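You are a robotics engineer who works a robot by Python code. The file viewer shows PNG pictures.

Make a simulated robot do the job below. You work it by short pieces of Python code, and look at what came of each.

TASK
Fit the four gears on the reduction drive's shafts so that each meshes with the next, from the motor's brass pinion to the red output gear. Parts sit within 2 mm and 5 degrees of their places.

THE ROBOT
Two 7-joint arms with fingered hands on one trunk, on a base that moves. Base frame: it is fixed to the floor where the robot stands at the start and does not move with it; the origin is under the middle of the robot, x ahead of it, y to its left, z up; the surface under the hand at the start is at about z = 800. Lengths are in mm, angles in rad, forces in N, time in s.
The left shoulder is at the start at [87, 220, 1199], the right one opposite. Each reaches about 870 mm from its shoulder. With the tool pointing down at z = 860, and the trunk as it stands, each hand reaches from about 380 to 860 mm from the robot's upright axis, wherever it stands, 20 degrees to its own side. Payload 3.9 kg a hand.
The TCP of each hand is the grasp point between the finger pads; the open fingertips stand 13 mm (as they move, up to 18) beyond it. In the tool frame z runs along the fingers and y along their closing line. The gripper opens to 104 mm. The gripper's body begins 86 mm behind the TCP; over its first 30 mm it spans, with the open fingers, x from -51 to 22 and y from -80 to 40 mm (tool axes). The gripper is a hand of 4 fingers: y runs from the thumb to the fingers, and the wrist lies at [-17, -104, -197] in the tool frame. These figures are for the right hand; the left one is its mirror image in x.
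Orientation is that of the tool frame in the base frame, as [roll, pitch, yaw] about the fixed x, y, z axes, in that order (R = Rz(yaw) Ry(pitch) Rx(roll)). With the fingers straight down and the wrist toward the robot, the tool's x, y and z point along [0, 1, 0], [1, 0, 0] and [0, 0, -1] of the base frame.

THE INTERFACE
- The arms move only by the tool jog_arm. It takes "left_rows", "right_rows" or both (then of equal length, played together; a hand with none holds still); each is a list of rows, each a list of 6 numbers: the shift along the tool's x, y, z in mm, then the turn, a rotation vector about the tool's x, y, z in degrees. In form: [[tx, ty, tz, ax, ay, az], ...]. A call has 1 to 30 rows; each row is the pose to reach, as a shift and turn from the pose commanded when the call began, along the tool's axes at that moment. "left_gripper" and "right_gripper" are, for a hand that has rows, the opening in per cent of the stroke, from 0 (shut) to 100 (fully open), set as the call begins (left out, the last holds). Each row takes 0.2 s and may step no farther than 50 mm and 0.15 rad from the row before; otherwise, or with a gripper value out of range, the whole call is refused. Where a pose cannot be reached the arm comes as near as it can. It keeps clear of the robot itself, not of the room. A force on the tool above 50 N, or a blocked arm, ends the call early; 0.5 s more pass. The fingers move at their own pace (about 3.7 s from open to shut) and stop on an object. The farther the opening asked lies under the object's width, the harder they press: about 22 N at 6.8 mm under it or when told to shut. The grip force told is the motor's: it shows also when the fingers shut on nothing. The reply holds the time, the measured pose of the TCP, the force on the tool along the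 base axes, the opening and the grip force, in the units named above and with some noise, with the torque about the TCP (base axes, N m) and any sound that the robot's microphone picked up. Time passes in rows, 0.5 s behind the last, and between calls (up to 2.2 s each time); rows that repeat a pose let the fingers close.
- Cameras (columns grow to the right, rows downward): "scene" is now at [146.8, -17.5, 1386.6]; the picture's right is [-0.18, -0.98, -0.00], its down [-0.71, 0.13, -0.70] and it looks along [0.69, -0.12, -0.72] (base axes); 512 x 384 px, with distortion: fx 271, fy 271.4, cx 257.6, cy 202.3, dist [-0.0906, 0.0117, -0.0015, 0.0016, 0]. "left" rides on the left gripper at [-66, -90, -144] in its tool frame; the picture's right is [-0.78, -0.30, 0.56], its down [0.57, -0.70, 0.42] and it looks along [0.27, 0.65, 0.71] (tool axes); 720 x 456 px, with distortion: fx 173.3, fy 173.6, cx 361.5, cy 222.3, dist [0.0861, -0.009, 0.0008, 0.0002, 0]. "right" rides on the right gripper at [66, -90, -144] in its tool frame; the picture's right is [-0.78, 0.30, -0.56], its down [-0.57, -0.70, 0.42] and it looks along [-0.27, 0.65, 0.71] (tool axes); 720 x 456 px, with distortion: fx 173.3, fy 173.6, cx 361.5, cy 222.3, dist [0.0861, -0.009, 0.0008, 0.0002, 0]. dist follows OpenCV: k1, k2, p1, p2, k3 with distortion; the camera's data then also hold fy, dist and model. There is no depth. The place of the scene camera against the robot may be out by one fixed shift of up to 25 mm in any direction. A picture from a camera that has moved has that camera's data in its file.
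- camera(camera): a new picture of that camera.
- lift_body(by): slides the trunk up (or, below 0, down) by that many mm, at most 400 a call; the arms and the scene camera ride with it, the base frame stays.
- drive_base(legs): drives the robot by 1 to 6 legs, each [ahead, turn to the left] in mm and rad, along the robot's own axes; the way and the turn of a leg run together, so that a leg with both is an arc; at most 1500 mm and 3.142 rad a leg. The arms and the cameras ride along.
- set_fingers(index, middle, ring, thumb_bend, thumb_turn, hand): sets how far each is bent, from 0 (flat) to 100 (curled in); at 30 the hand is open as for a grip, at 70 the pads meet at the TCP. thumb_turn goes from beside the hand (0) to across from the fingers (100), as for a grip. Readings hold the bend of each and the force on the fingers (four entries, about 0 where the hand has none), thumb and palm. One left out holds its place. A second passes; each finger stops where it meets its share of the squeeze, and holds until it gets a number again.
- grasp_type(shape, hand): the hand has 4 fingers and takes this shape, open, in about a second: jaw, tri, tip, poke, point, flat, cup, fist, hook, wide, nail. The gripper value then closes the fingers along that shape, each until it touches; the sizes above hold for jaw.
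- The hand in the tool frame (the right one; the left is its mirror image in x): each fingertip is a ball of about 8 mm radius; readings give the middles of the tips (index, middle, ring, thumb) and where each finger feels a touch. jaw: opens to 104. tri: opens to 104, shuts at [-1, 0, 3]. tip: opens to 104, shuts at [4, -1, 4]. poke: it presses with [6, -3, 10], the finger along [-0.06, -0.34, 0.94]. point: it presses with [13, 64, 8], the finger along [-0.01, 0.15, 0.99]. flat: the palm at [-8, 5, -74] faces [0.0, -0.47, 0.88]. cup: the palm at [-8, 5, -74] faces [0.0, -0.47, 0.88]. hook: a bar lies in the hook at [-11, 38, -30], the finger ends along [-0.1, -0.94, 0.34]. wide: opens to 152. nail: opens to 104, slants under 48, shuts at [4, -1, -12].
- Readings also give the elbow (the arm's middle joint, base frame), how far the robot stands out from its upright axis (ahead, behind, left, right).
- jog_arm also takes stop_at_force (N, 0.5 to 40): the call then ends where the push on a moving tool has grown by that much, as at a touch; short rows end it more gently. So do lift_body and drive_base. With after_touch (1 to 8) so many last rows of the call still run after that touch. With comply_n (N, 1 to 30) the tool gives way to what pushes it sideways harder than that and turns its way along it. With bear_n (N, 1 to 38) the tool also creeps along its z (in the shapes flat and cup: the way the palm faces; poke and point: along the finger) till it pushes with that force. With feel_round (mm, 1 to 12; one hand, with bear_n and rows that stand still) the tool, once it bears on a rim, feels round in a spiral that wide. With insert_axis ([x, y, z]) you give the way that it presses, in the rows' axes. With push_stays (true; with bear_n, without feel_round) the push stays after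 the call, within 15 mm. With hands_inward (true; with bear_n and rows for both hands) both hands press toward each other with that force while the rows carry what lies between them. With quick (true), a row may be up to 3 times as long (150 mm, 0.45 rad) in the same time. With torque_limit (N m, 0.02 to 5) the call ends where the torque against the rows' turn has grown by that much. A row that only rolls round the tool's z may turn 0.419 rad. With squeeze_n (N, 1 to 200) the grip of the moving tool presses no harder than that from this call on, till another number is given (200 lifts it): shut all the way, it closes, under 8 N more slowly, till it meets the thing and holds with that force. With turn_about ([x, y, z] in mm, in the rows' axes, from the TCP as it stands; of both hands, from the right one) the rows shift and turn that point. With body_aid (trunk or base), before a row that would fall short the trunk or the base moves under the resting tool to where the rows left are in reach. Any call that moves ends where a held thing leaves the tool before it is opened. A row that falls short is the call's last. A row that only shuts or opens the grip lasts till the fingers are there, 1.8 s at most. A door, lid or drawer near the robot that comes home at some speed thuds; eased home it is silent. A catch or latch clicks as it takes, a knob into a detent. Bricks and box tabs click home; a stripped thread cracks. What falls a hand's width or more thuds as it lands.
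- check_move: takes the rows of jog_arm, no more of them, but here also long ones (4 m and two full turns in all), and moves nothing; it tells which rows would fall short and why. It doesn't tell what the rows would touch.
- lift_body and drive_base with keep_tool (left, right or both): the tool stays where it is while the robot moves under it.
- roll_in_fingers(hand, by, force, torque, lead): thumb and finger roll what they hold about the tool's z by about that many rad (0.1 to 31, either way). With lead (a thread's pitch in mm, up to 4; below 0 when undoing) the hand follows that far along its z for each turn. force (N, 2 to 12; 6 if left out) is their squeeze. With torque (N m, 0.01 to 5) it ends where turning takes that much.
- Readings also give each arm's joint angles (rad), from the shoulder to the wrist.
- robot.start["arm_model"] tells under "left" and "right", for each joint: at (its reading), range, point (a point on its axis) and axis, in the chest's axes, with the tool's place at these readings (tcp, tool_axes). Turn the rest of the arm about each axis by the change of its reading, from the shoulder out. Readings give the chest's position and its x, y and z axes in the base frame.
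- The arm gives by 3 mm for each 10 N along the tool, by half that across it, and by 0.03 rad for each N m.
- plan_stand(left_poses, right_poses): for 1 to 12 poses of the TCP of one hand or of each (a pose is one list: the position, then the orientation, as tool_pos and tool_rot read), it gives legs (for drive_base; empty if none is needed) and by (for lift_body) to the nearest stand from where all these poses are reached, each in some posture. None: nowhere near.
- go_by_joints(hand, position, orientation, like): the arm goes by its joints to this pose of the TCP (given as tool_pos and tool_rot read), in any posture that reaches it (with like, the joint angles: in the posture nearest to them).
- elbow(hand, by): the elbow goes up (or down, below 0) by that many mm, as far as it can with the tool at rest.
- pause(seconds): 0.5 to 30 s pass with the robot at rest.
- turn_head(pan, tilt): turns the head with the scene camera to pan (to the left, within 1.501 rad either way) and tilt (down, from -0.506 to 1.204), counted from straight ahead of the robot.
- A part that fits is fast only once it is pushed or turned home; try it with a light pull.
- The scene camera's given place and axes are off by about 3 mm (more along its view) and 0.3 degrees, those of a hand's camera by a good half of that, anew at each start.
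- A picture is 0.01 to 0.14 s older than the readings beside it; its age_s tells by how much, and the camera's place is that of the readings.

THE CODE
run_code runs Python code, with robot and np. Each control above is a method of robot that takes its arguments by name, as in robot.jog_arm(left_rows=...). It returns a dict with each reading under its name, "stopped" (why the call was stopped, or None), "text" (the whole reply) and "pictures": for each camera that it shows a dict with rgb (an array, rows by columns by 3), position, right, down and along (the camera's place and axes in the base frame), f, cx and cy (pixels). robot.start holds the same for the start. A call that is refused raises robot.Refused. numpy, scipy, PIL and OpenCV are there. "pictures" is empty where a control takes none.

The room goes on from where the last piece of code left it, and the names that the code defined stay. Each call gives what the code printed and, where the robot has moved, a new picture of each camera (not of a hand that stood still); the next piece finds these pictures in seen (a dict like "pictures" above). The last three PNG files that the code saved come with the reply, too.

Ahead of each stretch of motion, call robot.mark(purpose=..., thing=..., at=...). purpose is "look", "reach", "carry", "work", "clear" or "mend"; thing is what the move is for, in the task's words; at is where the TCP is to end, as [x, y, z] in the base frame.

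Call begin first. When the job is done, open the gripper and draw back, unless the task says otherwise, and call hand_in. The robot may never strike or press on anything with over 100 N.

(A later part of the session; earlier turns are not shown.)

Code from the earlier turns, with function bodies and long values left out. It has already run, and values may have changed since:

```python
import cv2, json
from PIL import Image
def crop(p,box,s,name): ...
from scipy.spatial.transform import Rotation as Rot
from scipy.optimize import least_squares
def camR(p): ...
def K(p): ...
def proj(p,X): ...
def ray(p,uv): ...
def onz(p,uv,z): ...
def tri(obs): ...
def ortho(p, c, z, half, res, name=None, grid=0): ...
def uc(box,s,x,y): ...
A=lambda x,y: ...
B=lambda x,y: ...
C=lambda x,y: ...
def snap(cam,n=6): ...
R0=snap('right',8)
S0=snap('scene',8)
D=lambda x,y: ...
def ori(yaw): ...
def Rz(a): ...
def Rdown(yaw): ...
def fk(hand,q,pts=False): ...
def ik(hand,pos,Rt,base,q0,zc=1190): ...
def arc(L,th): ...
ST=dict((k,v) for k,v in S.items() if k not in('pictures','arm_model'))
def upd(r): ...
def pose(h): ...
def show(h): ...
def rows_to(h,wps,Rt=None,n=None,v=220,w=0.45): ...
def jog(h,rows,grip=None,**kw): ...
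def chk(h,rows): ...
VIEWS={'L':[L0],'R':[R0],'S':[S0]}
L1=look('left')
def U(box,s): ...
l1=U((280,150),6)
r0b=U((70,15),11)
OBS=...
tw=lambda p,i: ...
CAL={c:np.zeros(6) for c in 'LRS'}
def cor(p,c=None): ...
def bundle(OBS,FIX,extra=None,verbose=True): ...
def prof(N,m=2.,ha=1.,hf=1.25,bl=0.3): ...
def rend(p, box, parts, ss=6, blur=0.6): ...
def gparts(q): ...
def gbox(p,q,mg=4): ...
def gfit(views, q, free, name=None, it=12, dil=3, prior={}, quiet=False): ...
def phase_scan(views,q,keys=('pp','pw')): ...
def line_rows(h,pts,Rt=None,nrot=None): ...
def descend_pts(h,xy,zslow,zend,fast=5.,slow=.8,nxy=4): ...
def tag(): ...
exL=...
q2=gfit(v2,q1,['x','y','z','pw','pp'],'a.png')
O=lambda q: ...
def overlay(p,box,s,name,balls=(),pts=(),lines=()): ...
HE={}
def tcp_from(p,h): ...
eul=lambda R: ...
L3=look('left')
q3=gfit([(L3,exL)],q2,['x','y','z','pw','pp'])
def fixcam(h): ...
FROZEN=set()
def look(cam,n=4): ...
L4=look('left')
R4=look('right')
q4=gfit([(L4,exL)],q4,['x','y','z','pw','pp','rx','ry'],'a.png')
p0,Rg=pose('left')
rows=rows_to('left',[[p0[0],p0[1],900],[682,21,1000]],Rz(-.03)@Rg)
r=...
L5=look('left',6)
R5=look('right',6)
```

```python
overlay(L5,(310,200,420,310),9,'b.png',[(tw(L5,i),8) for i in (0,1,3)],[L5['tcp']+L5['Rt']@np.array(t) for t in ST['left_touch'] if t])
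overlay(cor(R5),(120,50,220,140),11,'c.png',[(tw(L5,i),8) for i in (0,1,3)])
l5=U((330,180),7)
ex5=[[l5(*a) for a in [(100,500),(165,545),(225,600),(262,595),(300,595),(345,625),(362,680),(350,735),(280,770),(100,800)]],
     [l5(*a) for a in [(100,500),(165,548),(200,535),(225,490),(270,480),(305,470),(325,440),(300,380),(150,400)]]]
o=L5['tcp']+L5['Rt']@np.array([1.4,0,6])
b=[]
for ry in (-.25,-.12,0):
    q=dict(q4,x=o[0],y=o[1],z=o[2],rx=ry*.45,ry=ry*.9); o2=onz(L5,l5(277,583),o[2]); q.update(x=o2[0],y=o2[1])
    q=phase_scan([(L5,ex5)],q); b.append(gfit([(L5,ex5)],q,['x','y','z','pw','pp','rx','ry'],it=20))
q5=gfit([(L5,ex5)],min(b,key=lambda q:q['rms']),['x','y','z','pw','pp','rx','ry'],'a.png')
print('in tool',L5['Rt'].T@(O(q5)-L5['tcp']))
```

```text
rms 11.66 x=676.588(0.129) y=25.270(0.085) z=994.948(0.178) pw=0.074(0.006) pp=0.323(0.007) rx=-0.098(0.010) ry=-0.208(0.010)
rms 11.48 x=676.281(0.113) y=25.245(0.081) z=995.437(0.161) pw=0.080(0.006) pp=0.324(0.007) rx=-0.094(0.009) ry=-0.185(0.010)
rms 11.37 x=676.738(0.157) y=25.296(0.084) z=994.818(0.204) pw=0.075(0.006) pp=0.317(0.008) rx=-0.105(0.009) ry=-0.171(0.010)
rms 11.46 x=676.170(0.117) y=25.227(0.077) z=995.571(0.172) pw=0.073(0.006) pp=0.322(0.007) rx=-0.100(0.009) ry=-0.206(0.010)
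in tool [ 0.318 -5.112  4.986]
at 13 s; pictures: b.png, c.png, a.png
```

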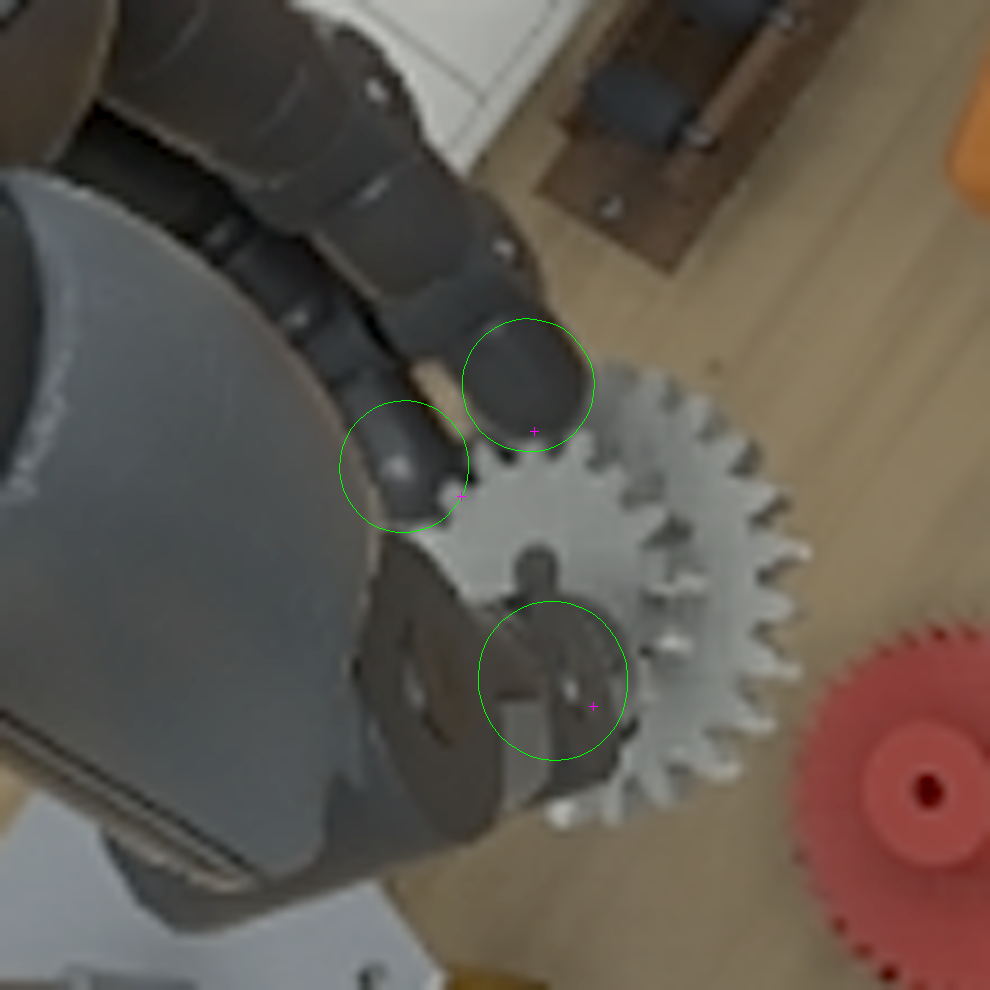

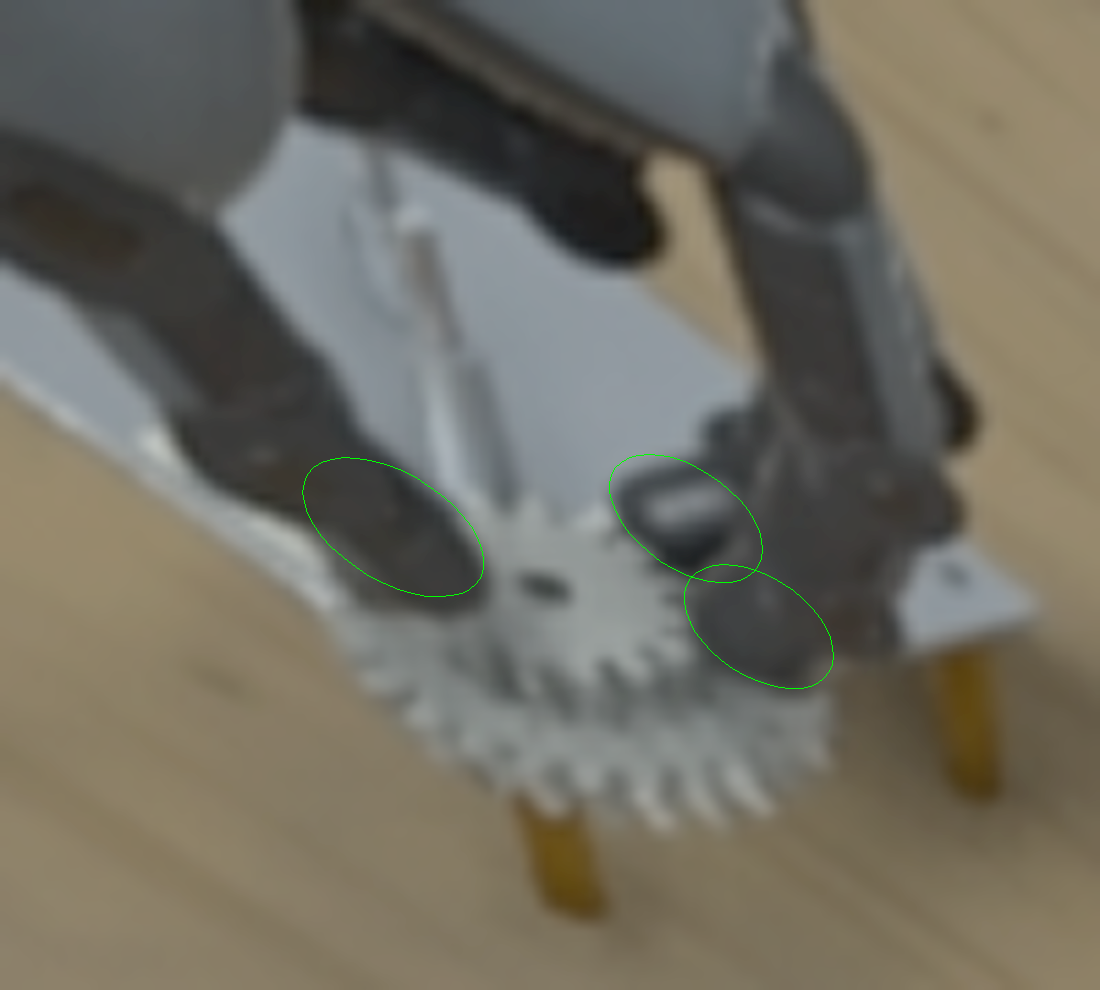

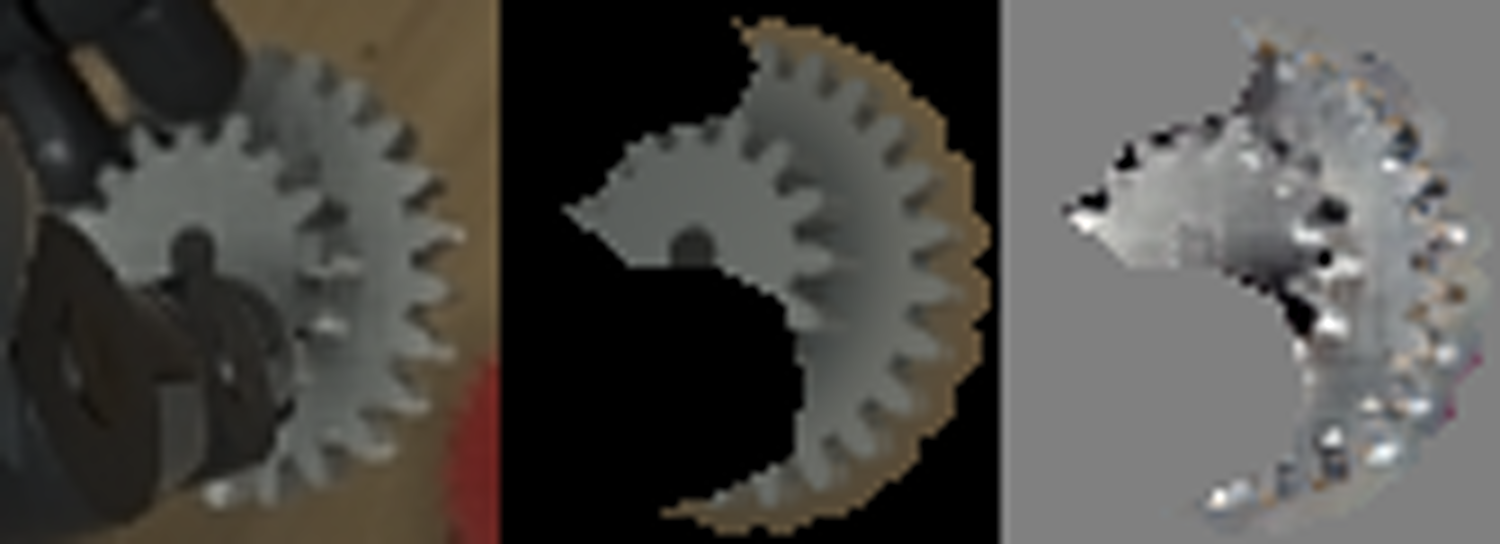

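```python
r=upd(robot.pause(seconds=.5)); show('left')
L6=look('left',6)
q6=gfit([(L6,ex5)],q5,['x','y','z','pw','pp','rx','ry'])
print('in tool',L6['Rt'].T@(O(q6)-L6['tcp']))
a=L5['f32'][225:305,335:415]; b=L6['f32'][225:305,335:415]
crop(np.clip(np.hstack([a*1.4,b*1.4,128+3*(b-a)]),0,255).astype(np.uint8),(0,0,240,80),6,'a.png')
crop(L6,(255,280,375,435),7,'b.png')
crop(L6,(550,0,720,60),9,'c.png')
```

```text
stopped: None | t 13.5
  tool_pos [680.5, 22.6, 1000.3]
  tool_rot [3.111, -0.006, 1.088]
  wrist_force [-0.2, -0.2, -0.9]
  moment [0.04, 0.03, -0.02]
  grip_width 19.4
  gripper_force 14.0
  bend [65.0, 65.0, 100.0, 62.0, 100.0]
  finger forces [6.0, 5.0, 0.0, 0.0, 11.8, 0.1]
  fingertips [[-7.8, 16.1, 4.1], [10.9, 15.7, 2.7], [29.5, -4.3, -65.1], [1.6, -18.6, 1.9]]
  joint angles [1.119, 0.679, -0.949, 1.595, 0.918, -1.161, 0.599]
  left_mean force [-0.08, -0.07, -0.19]
  left_touch [[-5.9, 10.8, 5.2], [7.9, 11.4, 7.6], None, [3.0, -18.6, 11.0]]
  right_mean force [-0.15, 0.32, -0.08]
  chest [0.1, -0.5, 1190.2]
rms 11.59 x=676.196(0.125) y=25.200(0.075) z=995.245(0.186) pw=0.079(0.006) pp=0.328(0.008) rx=-0.097(0.009) ry=-0.208(0.010)
in tool [ 0.274 -5.171  4.901]
at 13 s; pictures: scene, a.png, b.png, c.png
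```

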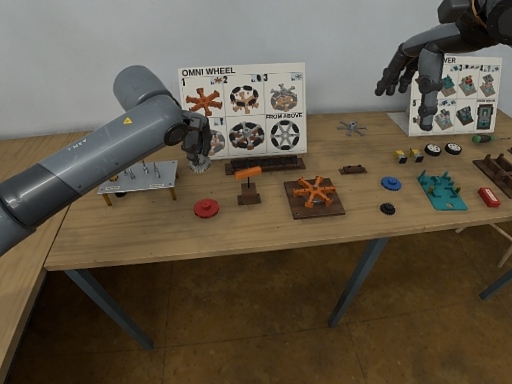

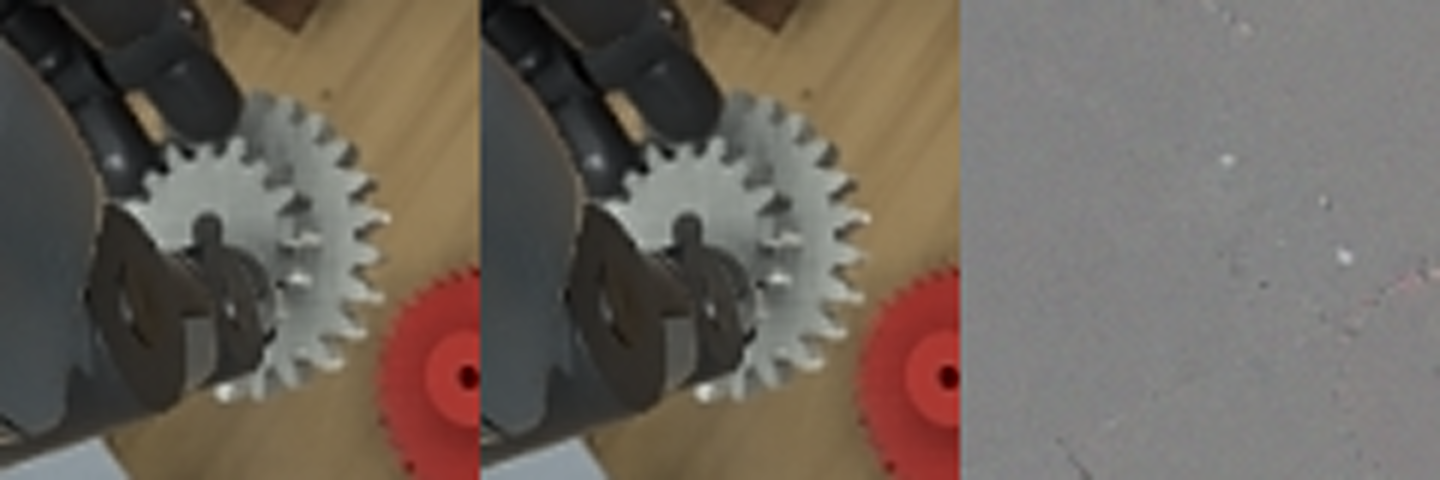

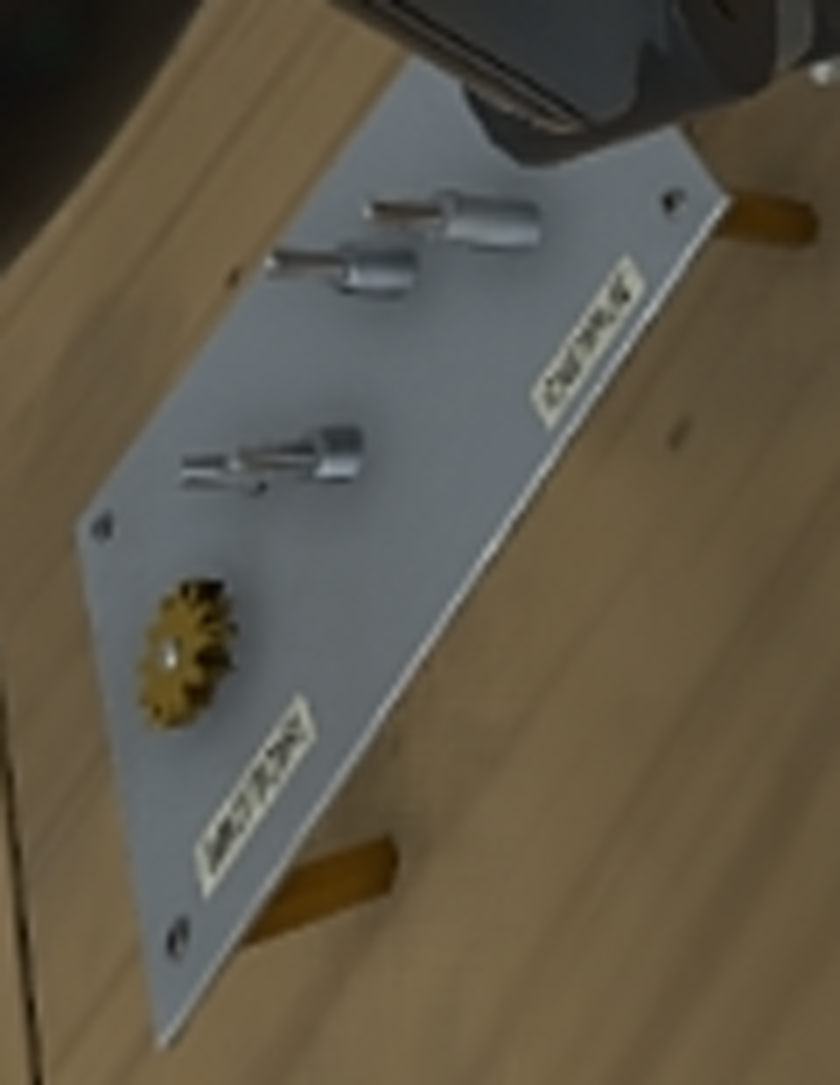

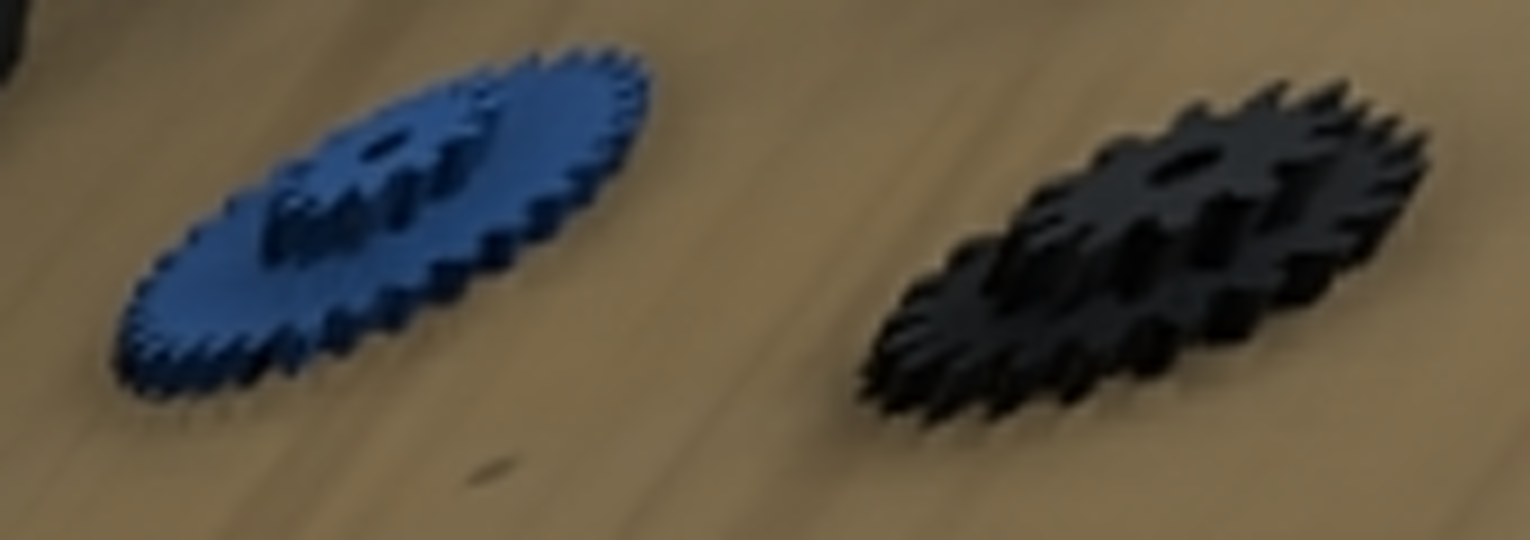

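```python
r=upd(robot.drive_base(legs=[[190,.33]])); show('left'); print(ST['robot x, y, heading'],ST['right_tool_pos'],ST['right_tool_rot'],ST['chest axes'])
L7=look('left',6); R7=look('right',6); S7=look('scene')
crop(L7,(330,190,490,360),7,'a.png')
uv=proj(R7,[805,220,870]); print(uv)
x0,y0=int(uv[0])-90,int(uv[1])-70
crop(R7,(max(0,x0),max(0,y0),x0+180,y0+140),7,'b.png'); print(x0,y0)
```

```text
stopped: None | t 15.6
  tool_pos [823.9, 266.5, 1000.3]
  tool_rot [3.112, -0.007, 1.409]
  wrist_force [0.0, 1.2, -0.9]
  moment [-0.03, 0.01, 0.01]
  grip_width 19.4
  gripper_force 13.7
  bend [65.0, 65.0, 100.0, 62.0, 100.0]
  finger forces [5.9, 4.9, 0.0, 0.0, 11.7, 0.0]
  fingertips [[-7.8, 16.1, 4.1], [10.9, 15.7, 2.7], [29.5, -4.3, -65.1], [1.6, -18.6, 1.9]]
  joint angles [1.119, 0.679, -0.949, 1.599, 0.916, -1.161, 0.6]
  left_touch [[-6.2, 10.5, 4.3], [6.4, 11.5, 7.3], None, [3.1, -18.6, 11.0]]
  chest [185.1, 29.1, 1190.7]
[185.6, 31.0, 0.32] [773.6, -118.1, 1181.4] [-3.141, -0.002, 1.894] [[0.9483, 0.3173, 0.0007], [-0.3173, 0.9483, 0.0003], [-0.0006, -0.0005, 1.0]]
[190.032 175.241]
100 105
at 16 s; pictures: scene, right, left, a.png, b.png
```

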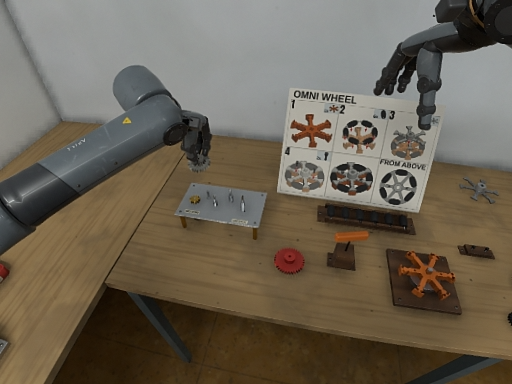

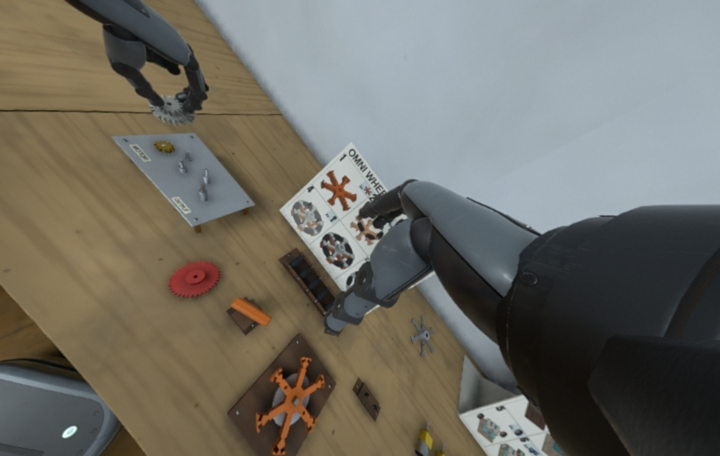

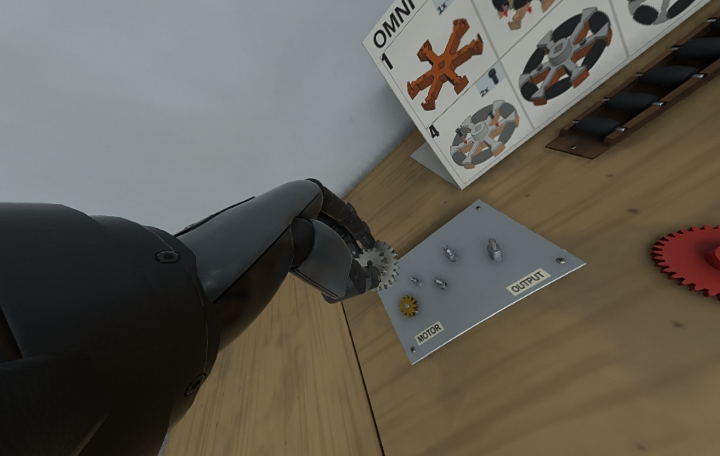

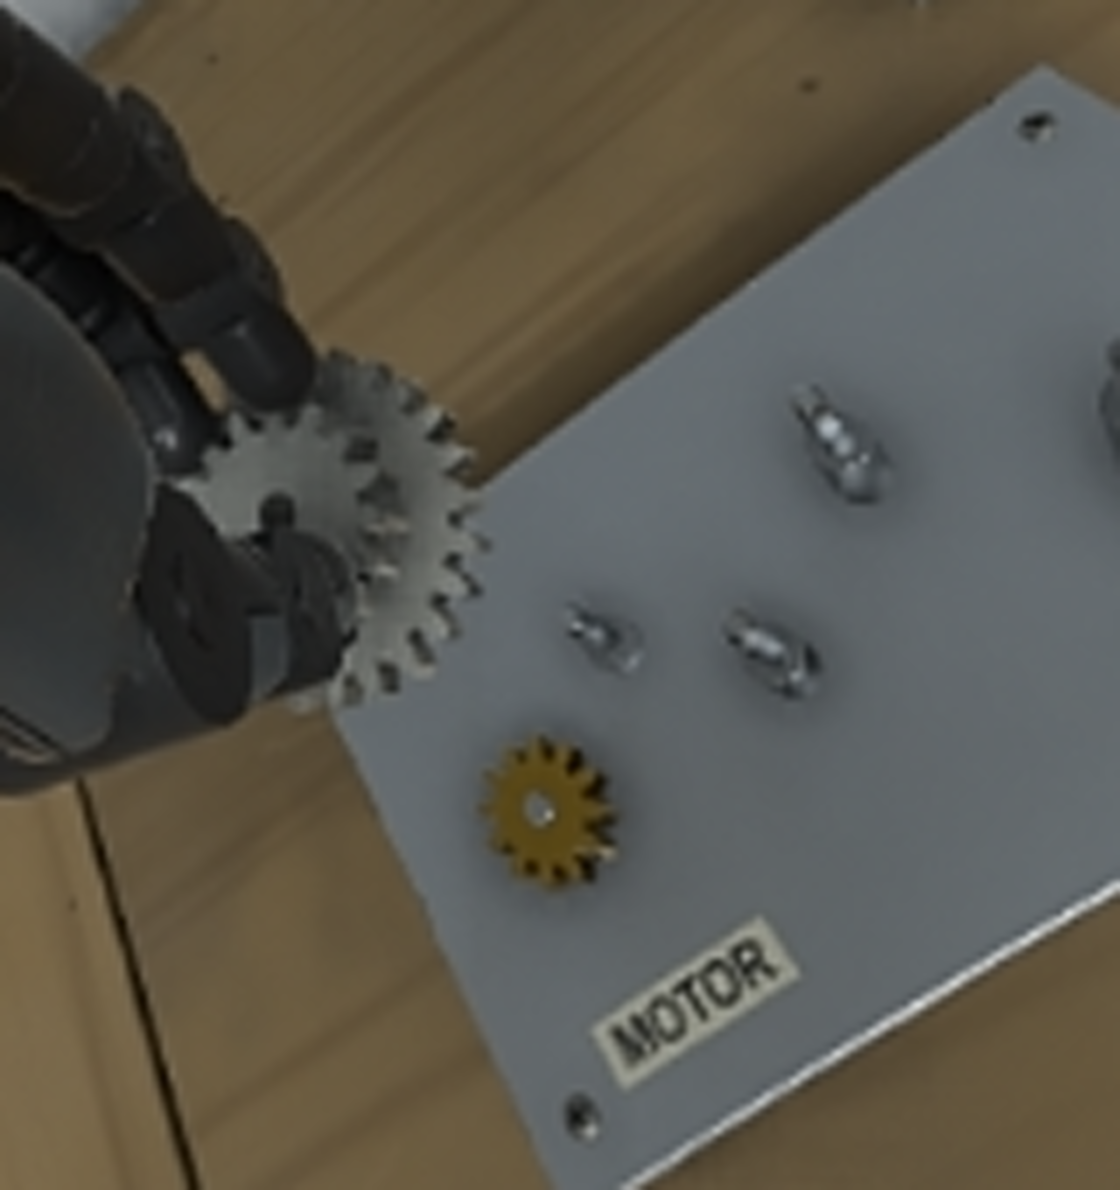

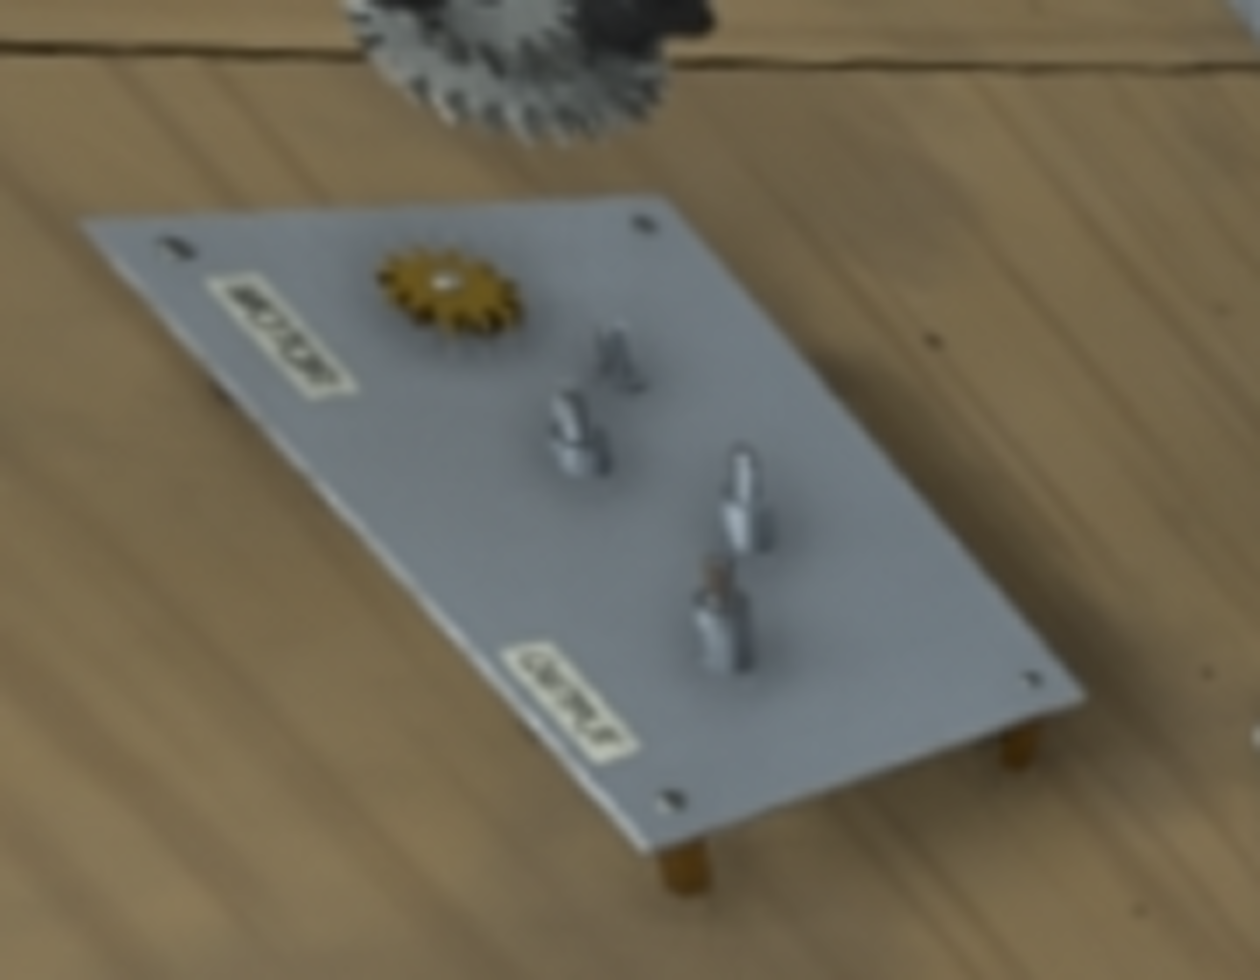

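```python
def cropg(p,box,s,name,gain=1.5):
    x0,y0,x1,y1=box
    c=cv2.resize(np.ascontiguousarray(p['f32'][y0:y1,x0:x1]),None,fx=s,fy=s,interpolation=cv2.INTER_CUBIC)
    Image.fromarray(np.clip(c*gain,0,255).astype(np.uint8)).save(name)
cropg(L7,(395,230,515,325),12,'a.png',1.6)
cropg(L7,(395,190,645,375),6,'b.png',1.5)
cropg(L6,(265,300,345,390),13,'c.png',1.6)
```

```text
at 16 s; pictures: a.png, b.png, c.png
```

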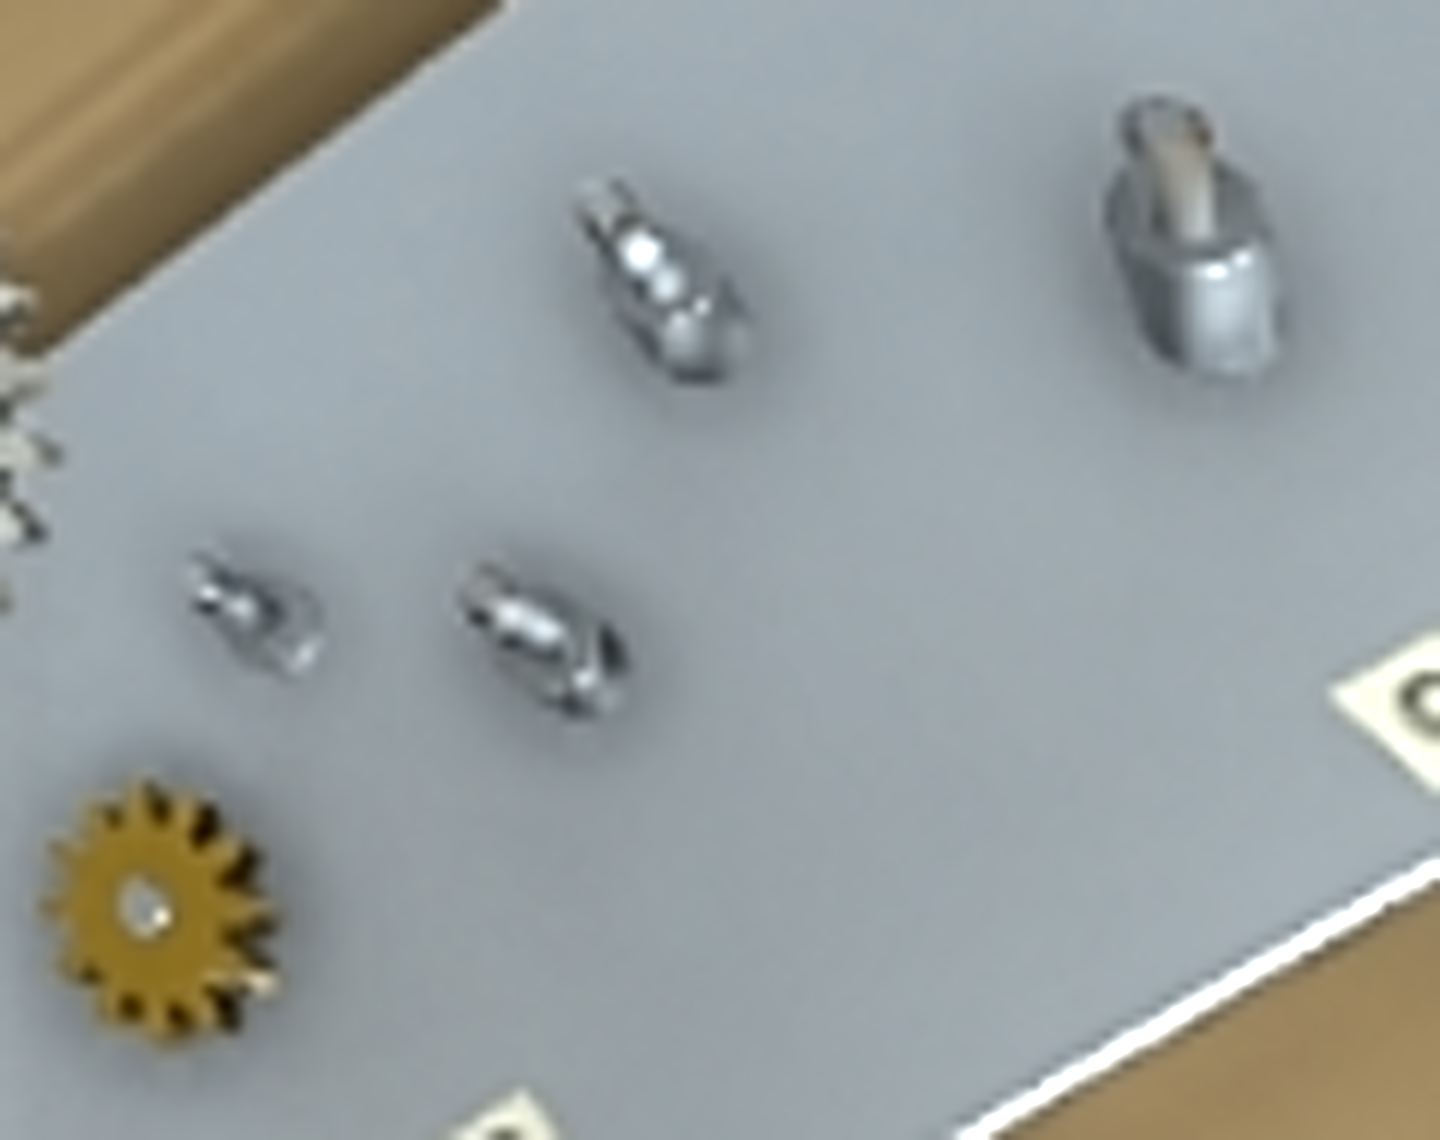

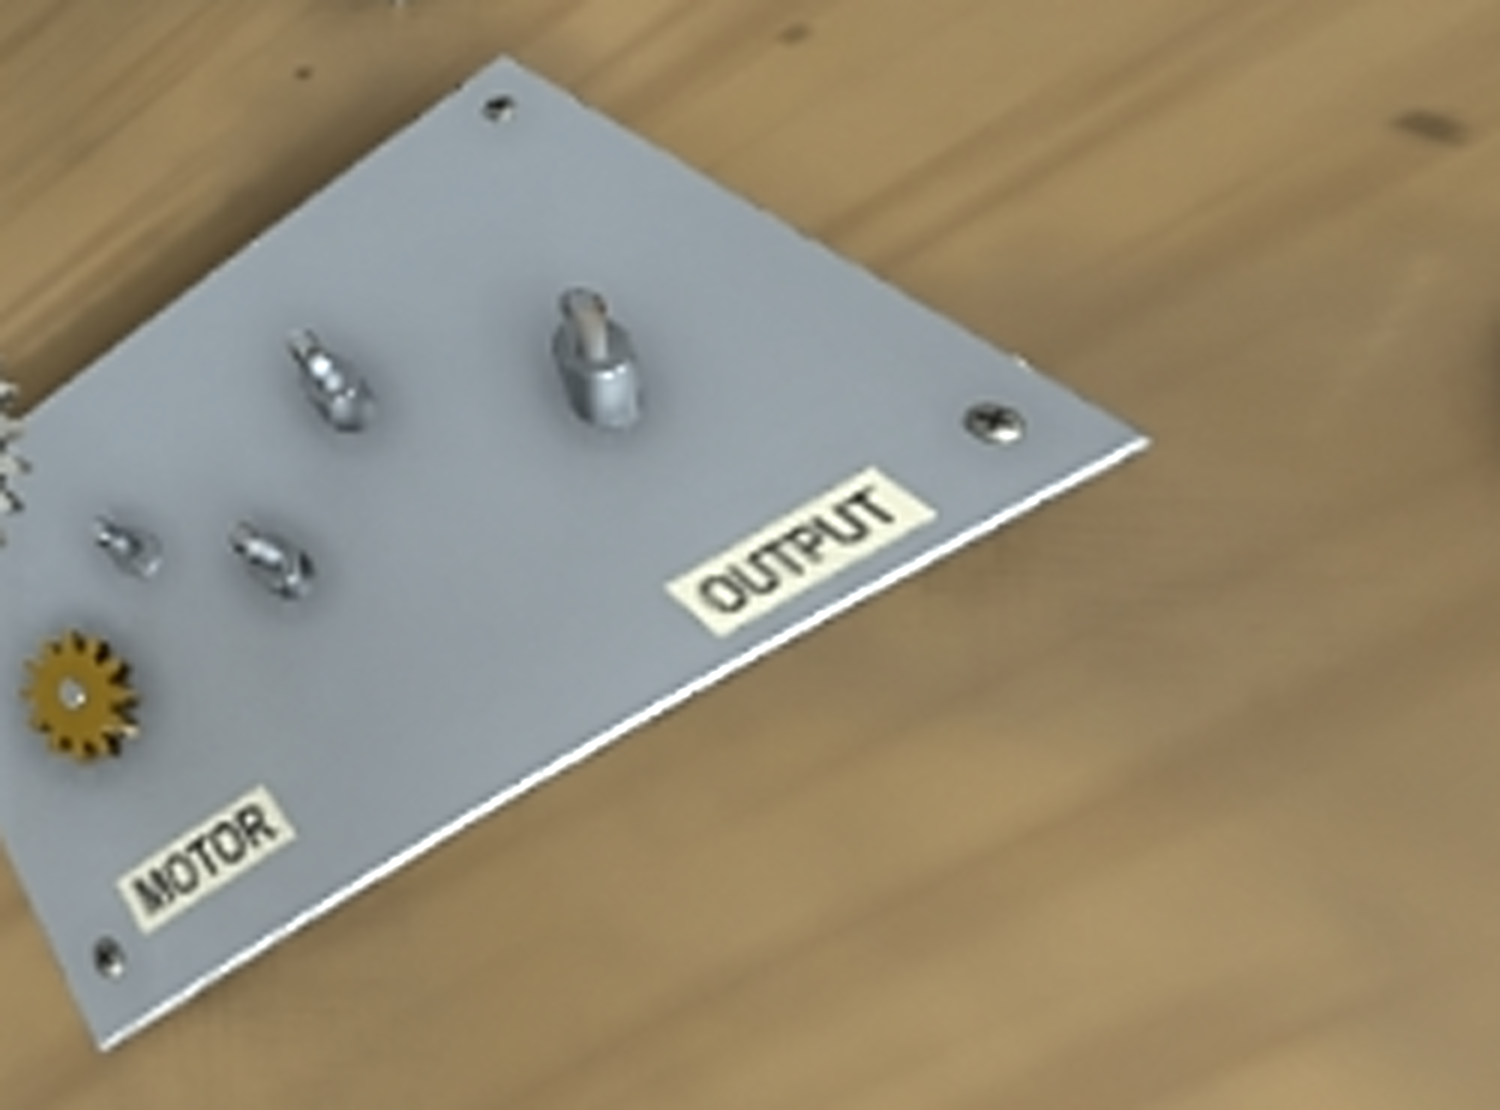

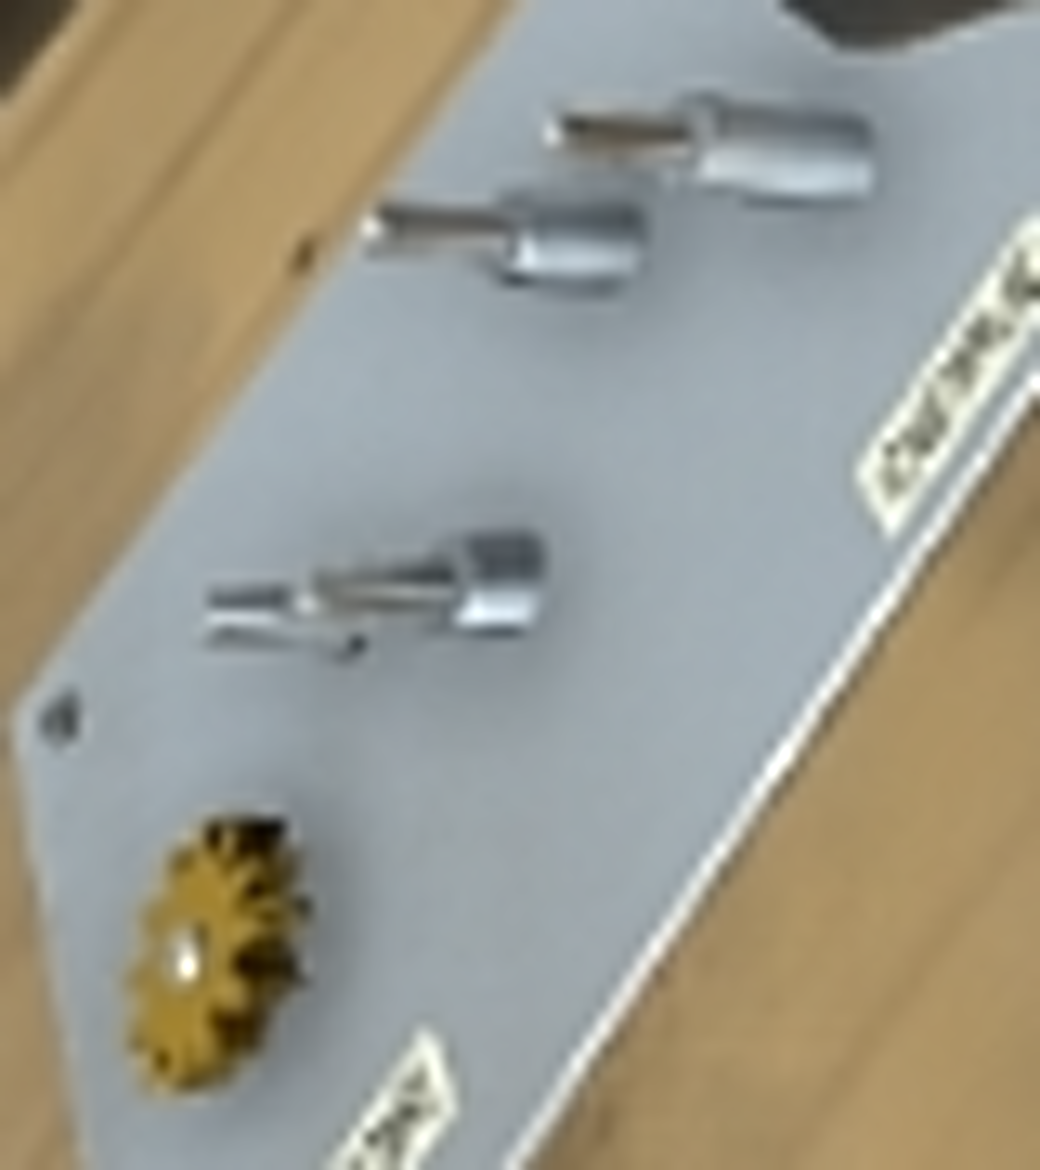

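```python
a7=U((395,230),12); b7=U((395,190),6); c6=U((265,300),13); b6=U((255,280),7); r7=U((100,105),7); d6=U((550,0),9)
OBS['spot3']=OBS['spot3'][:2]
def add(p,f,**kw):
    for k,v in kw.items(): OBS.setdefault(k,[]).append((p,f(*v)))
add(L7,a7,t1=(205,580),t2=(484,592),t3=(598,203),t4=(1166,127),motor=(141,905))
add(L7,b7,ps_fr=(499,108),ps_nr=(995,423),ps_nl=(109,957),pl_fr=(504,55),pl_nr=(1150,438),pl_nl=(101,1049),pl_o1=(663,589),pl_o2=(874,465),pl_o3=(938,514),pl_o4=(721,638),pl_m1=(116,880),pl_m2=(262,784),pl_m3=(297,835),pl_m4=(146,935),spot2=(1430,125),spotA=(304,73),spotB=(793,36))
add(L6,c6,t1=(210,620),t2=(318,598),t3=(378,230),t4=(560,137),motor=(183,955),ps_fl=(61,717),spotA=(301,254),pl_fl=(12,718),pl_o1=(852,476),pl_o4=(890,542),pl_m2=(424,1024),pl_m3=(461,1106))
add(L6,b6,ps_nr=(673,202),ps_nl=(178,937),pl_nr=(728,198),pl_nl=(160,1047),pl_o2=(628,254),pl_o3=(642,285),pl_m1=(191,851),pl_m4=(206,899),spot3=(680,432))
add(L6,l5,red=(582,755))
add(L6,d6,blue=(385,146),black=(1186,167)); add(S0,U((365,165),16),blue=(442,245),black=(390,650))
add(R7,r7,ps_nl=(175,248),ps_fl=(643,224),ps_fr=(1032,680),ps_nr=(671,800),motor=(447,280),t1=(610,330),t2=(565,400),t3=(742,453),t4=(716,560),spotA=(934,341),spotB=(1208,673),pl_nl=(78,220),pl_fl=(662,195),pl_fr=(1088,697),pl_nr=(648,853))
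add(R0,r0b,spotA=(1065,513))
FROZEN.add('right')
def cor(p,c=None,d=None):
    c=CAL[p['cam']] if c is None else c
    c=c+(p.get('d',np.zeros(6)) if d is None else d)
    R=camR(p); q=dict(p); q['position']=np.array(p['position'])+R.T@c[:3]
    q['right'],q['down'],q['along']=Rot.from_rotvec(np.radians(c[3:])).as_matrix()@R; return q
def bundle(OBS,FIX,extra=None,verbose=True):
    names=[n for n in OBS if len(OBS[n])>1]; X0=np.array([tri(OBS[n])[0] for n in names])
    sig={'L':[1.7]*3+[.17]*3,'R':[1.9]*3+[.2]*3,'S':[10]*3+[.3]*3}
    vs={}
    for i,n in enumerate(names):
        for p,uv in OBS[n]: vs.setdefault(id(p),[p,[],[]]); vs[id(p)][1].append(i); vs[id(p)][2].append(uv)
    vs=list(vs.values()); nv=len(vs); o=18+6*nv
    def f(v):
        c={k:v[6*i:6*i+6] for i,k in enumerate('LRS')}; X=v[o:].reshape(-1,3); res=[]
        for j,(p,ii,uv) in enumerate(vs):
            d=v[18+6*j:24+6*j]; res.append(((proj(cor(p,c[p['cam']],d),X[ii])-uv)/.3).ravel()); res.append(d/([.5]*3+[.1]*3))
        for p,uv,x,s in FIX: res.append((proj(cor(p,c[p['cam']],np.zeros(6)),x)-uv)/s)
        for pre in ('spot','ps_','pl_'):
            zs=np.array([x[2] for n,x in zip(names,X) if n.startswith(pre)]); res.append((zs-zs.mean())/.1)
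        if extra: res.append(np.array(extra(dict(zip(names,X)))))
        for k in 'LRS': res.append(c[k]/sig[k])
        return np.concatenate(res)
    s=least_squares(f,np.r_[np.zeros(o),X0.ravel()]); s=least_squares(f,s.x,loss='soft_l1',f_scale=2,max_nfev=30)
    sd=np.sqrt(np.diag(np.linalg.inv(s.jac.T@s.jac)))
    for i,k in enumerate('LRS'): CAL[k]=s.x[6*i:6*i+6]; print(k,CAL[k],'+-',sd[6*i:6*i+6])
    for j,(p,_,_) in enumerate(vs): p['d']=s.x[18+6*j:24+6*j]; verbose and print('  view',p['cam'],np.round(p['position']),p['d'])
    X=dict(zip(names,s.x[o:].reshape(-1,3)))
    if verbose:
        for i,n in enumerate(names): print(n,X[n],sd[o+3*i:o+3+3*i].round(1),[round(float(np.linalg.norm(proj(cor(p),X[n])-uv)),2) for p,uv in OBS[n]])
        print('fix',[proj(cor(p,None,np.zeros(6)),x)-uv for p,uv,x,s_ in FIX])
    return X
FIX=[(L1,l1(513,483),tw(L1,0),1.0),(L1,l1(432,541),tw(L1,1),1.0)]
ext=lambda X:[(X['white'][2]-X['spot1'][2]-16)/.5,(X['white'][2]-817.5)/1.]
X=bundle(OBS,FIX,ext)
v=[X[k] for k in ['motor','t1','t2','t3','t4']]; print([np.linalg.norm((v[i+1]-v[i])[:2]) for i in range(4)])
m=X['motor']
for n in (11,12,13):
    q=dict(x=m[0],y=m[1],z=m[2]-1,N=0,n=n,hp=8.,hw=0,rb=2.7,pw=0,pp=0,bl=.0,ha=.96,hf=1.24,blur=.35,hs=1.)
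    vv=[(cor(L7),[]),(cor(L6),[])]
    q=phase_scan(vv,q); q=gfit(vv,q,['x','y','z','pp','hp'],'a.png' if n==12 else None)
    if n==12: qM=q
```

```text
L [ 2.531  4.56  11.655 -0.664 -0.213  0.562] +- [1.575 1.306 2.628 0.279 0.173 0.229]
R [10.967 -6.057  3.327  2.994  0.6    0.528] +- [3.205 3.272 2.388 0.405 0.266 0.244]
S [19.722 18.579 31.951 -0.032  0.78   1.015] +- [6.054 5.852 6.25  0.279 0.393 0.283]
  view L [ 411.   -0. 1228.] [-0.035  0.179 -0.025  0.096  0.125 -0.052]
  view L [ 488. -110. 1017.] [-2.55   0.237  0.005 -0.002  0.105  0.064]
  view R [ 423. -260. 1324.] [-0.293 -0.329 -0.251 -2.219  0.565 -0.054]
  view S [ 147.  -18. 1387.] [-0.214 -0.381  0.114 -0.831  0.59   0.019]
  view R [ 422. -260. 1324.] [-0.114  0.072 -0.134  0.873  0.101 -0.04 ]
  view L [ 567.    8. 1142.] [ 4.31  -0.979 -2.042 -0.107 -2.459  0.199]
  view L [ 721.  217. 1142.] [ 2.688  9.596 18.423 -0.043 -0.311 -0.046]
  view S [ 147.  -17. 1387.] [ 0.269  0.366 -0.08   0.629 -0.186  0.038]
  view R [ 669.  -84. 1326.] [ 0.483  0.375  0.755  0.119 -0.873  0.327]
white [598.326 -90.622 816.761] [2.3 1.4 1.1] [0.92, 0.76, 1.1, 0.36]
red [679.714  14.87  833.353] [3.5 2.1 3.4] [6.37, 0.45, 9.26, 4.84, 0.77]
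spot1 [ 598.836 -155.746  800.356] [2.5 1.5 1.2] [0.25, 0.07, 0.18, 0.31]
spot2 [776.842  25.368 800.239] [3.6 2.9 1.2] [5.57, 4.32, 5.09, 6.6]
spot3 [690.171 101.515 800.306] [5.7 6.3 1.2] [2.51, 15.72, 36.95]
bscrew [ 626.319 -215.651  812.55 ] [2.8 1.8 2.2] [0.35, 0.68, 0.2, 0.76]
bscrew2 [ 757.915 -226.754  805.114] [4.7 2.6 3.9] [0.22, 0.3]
ps_nl [780.369 330.429 811.057] [4.4 3.6 5.9] [0.92, 1.32, 1.48, 0.78, 0.01]
ps_fl [884.856 319.2   811.046] [5.2 3.4 5.9] [1.86, 0.82, 0.25, 0.87]
ps_fr [876.778 115.452 811.074] [4.8 2.2 5.9] [1.74, 2.0, 0.71, 0.76]
ps_nr [767.806 121.872 811.139] [3.8 1.9 5.9] [1.4, 2.78, 0.91, 1.03, 0.52]
motor [826.279 303.613 817.995] [4.7 3.3 6.1] [0.73, 0.4, 0.44, 0.24, 0.76]
t1 [846.784 268.998 832.52 ] [4.8 3.  5.9] [0.16, 0.22, 0.15, 0.4, 0.53]
t2 [820.14  241.705 844.919] [4.4 2.7 5.6] [0.28, 0.76, 0.35, 0.49, 1.56]
t3 [841.464 201.194 856.649] [4.5 2.4 5.4] [0.21, 0.79, 0.39, 0.52, 0.45]
t4 [808.019 161.354 870.787] [4.  2.1 5.1] [0.55, 0.64, 0.1, 0.4, 0.33]
pl_fr [890.151 100.322 807.826] [5.  2.2 6. ] [0.24, 0.61]
pl_nr [755.485 108.758 807.856] [3.7 1.9 6. ] [0.41, 0.4, 1.65]
pl_nl [769.081 345.295 807.807] [4.3 3.7 6. ] [0.62, 0.39, 0.29]
pl_o1 [775.61  184.409 807.845] [4.  2.2 6. ] [0.25, 0.81]
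pl_o2 [773.253 139.131 807.846] [3.9 2.  6. ] [0.29, 0.69]
pl_o3 [762.283 140.252 807.849] [3.8 2.  6. ] [0.24, 1.45]
pl_o4 [764.331 184.634 807.847] [3.9 2.2 6. ] [0.3, 0.81]
pl_m1 [791.335 322.599 807.83 ] [4.4 3.5 6. ] [0.03, 0.1]
pl_m2 [788.861 279.164 807.837] [4.3 3.  6. ] [0.15, 0.4]
pl_m3 [777.569 279.309 807.817] [4.2 3.  6. ] [0.14, 0.29]
pl_m4 [779.834 322.619 807.82 ] [4.3 3.5 6. ] [0.24, 0.23]
spotA [910.93  241.012 800.399] [4.4 5.7 1.2] [57.58, 6.62, 11.77, 0.68]
spotB [851.577  60.617 800.344] [3.2 3.3 1.2] [0.51, 29.76]
pl_fl [899.575 332.571 807.816] [5.6 3.7 6. ] [0.75, 0.55]
blue [ 666.636 -496.294  863.371] [4.7 6.5 4.7] [0.16, 0.44]
black [ 579.948 -443.154  858.777] [3.8 5.1 4.3] [0.1, 0.44]
fix [array([-3.155, -2.051]), array([-4.502, -0.349])]
[np.float64(40.232292468132094), np.float64(38.14150920756761), np.float64(45.78068324443353), np.float64(52.017211182867015)]
rms 11.57 x=826.265(0.125) y=303.435(0.143) z=816.249(0.223) pp=0.128(0.013) hp=8.696(0.556)
rms 9.79 x=826.058(0.103) y=303.370(0.116) z=817.357(0.166) pp=0.472(0.009) hp=9.190(0.373)
rms 10.22 x=826.879(0.136) y=304.302(0.135) z=816.756(0.202) pp=0.228(0.009) hp=8.744(0.297)
at 16 s; pictures: a.png
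```

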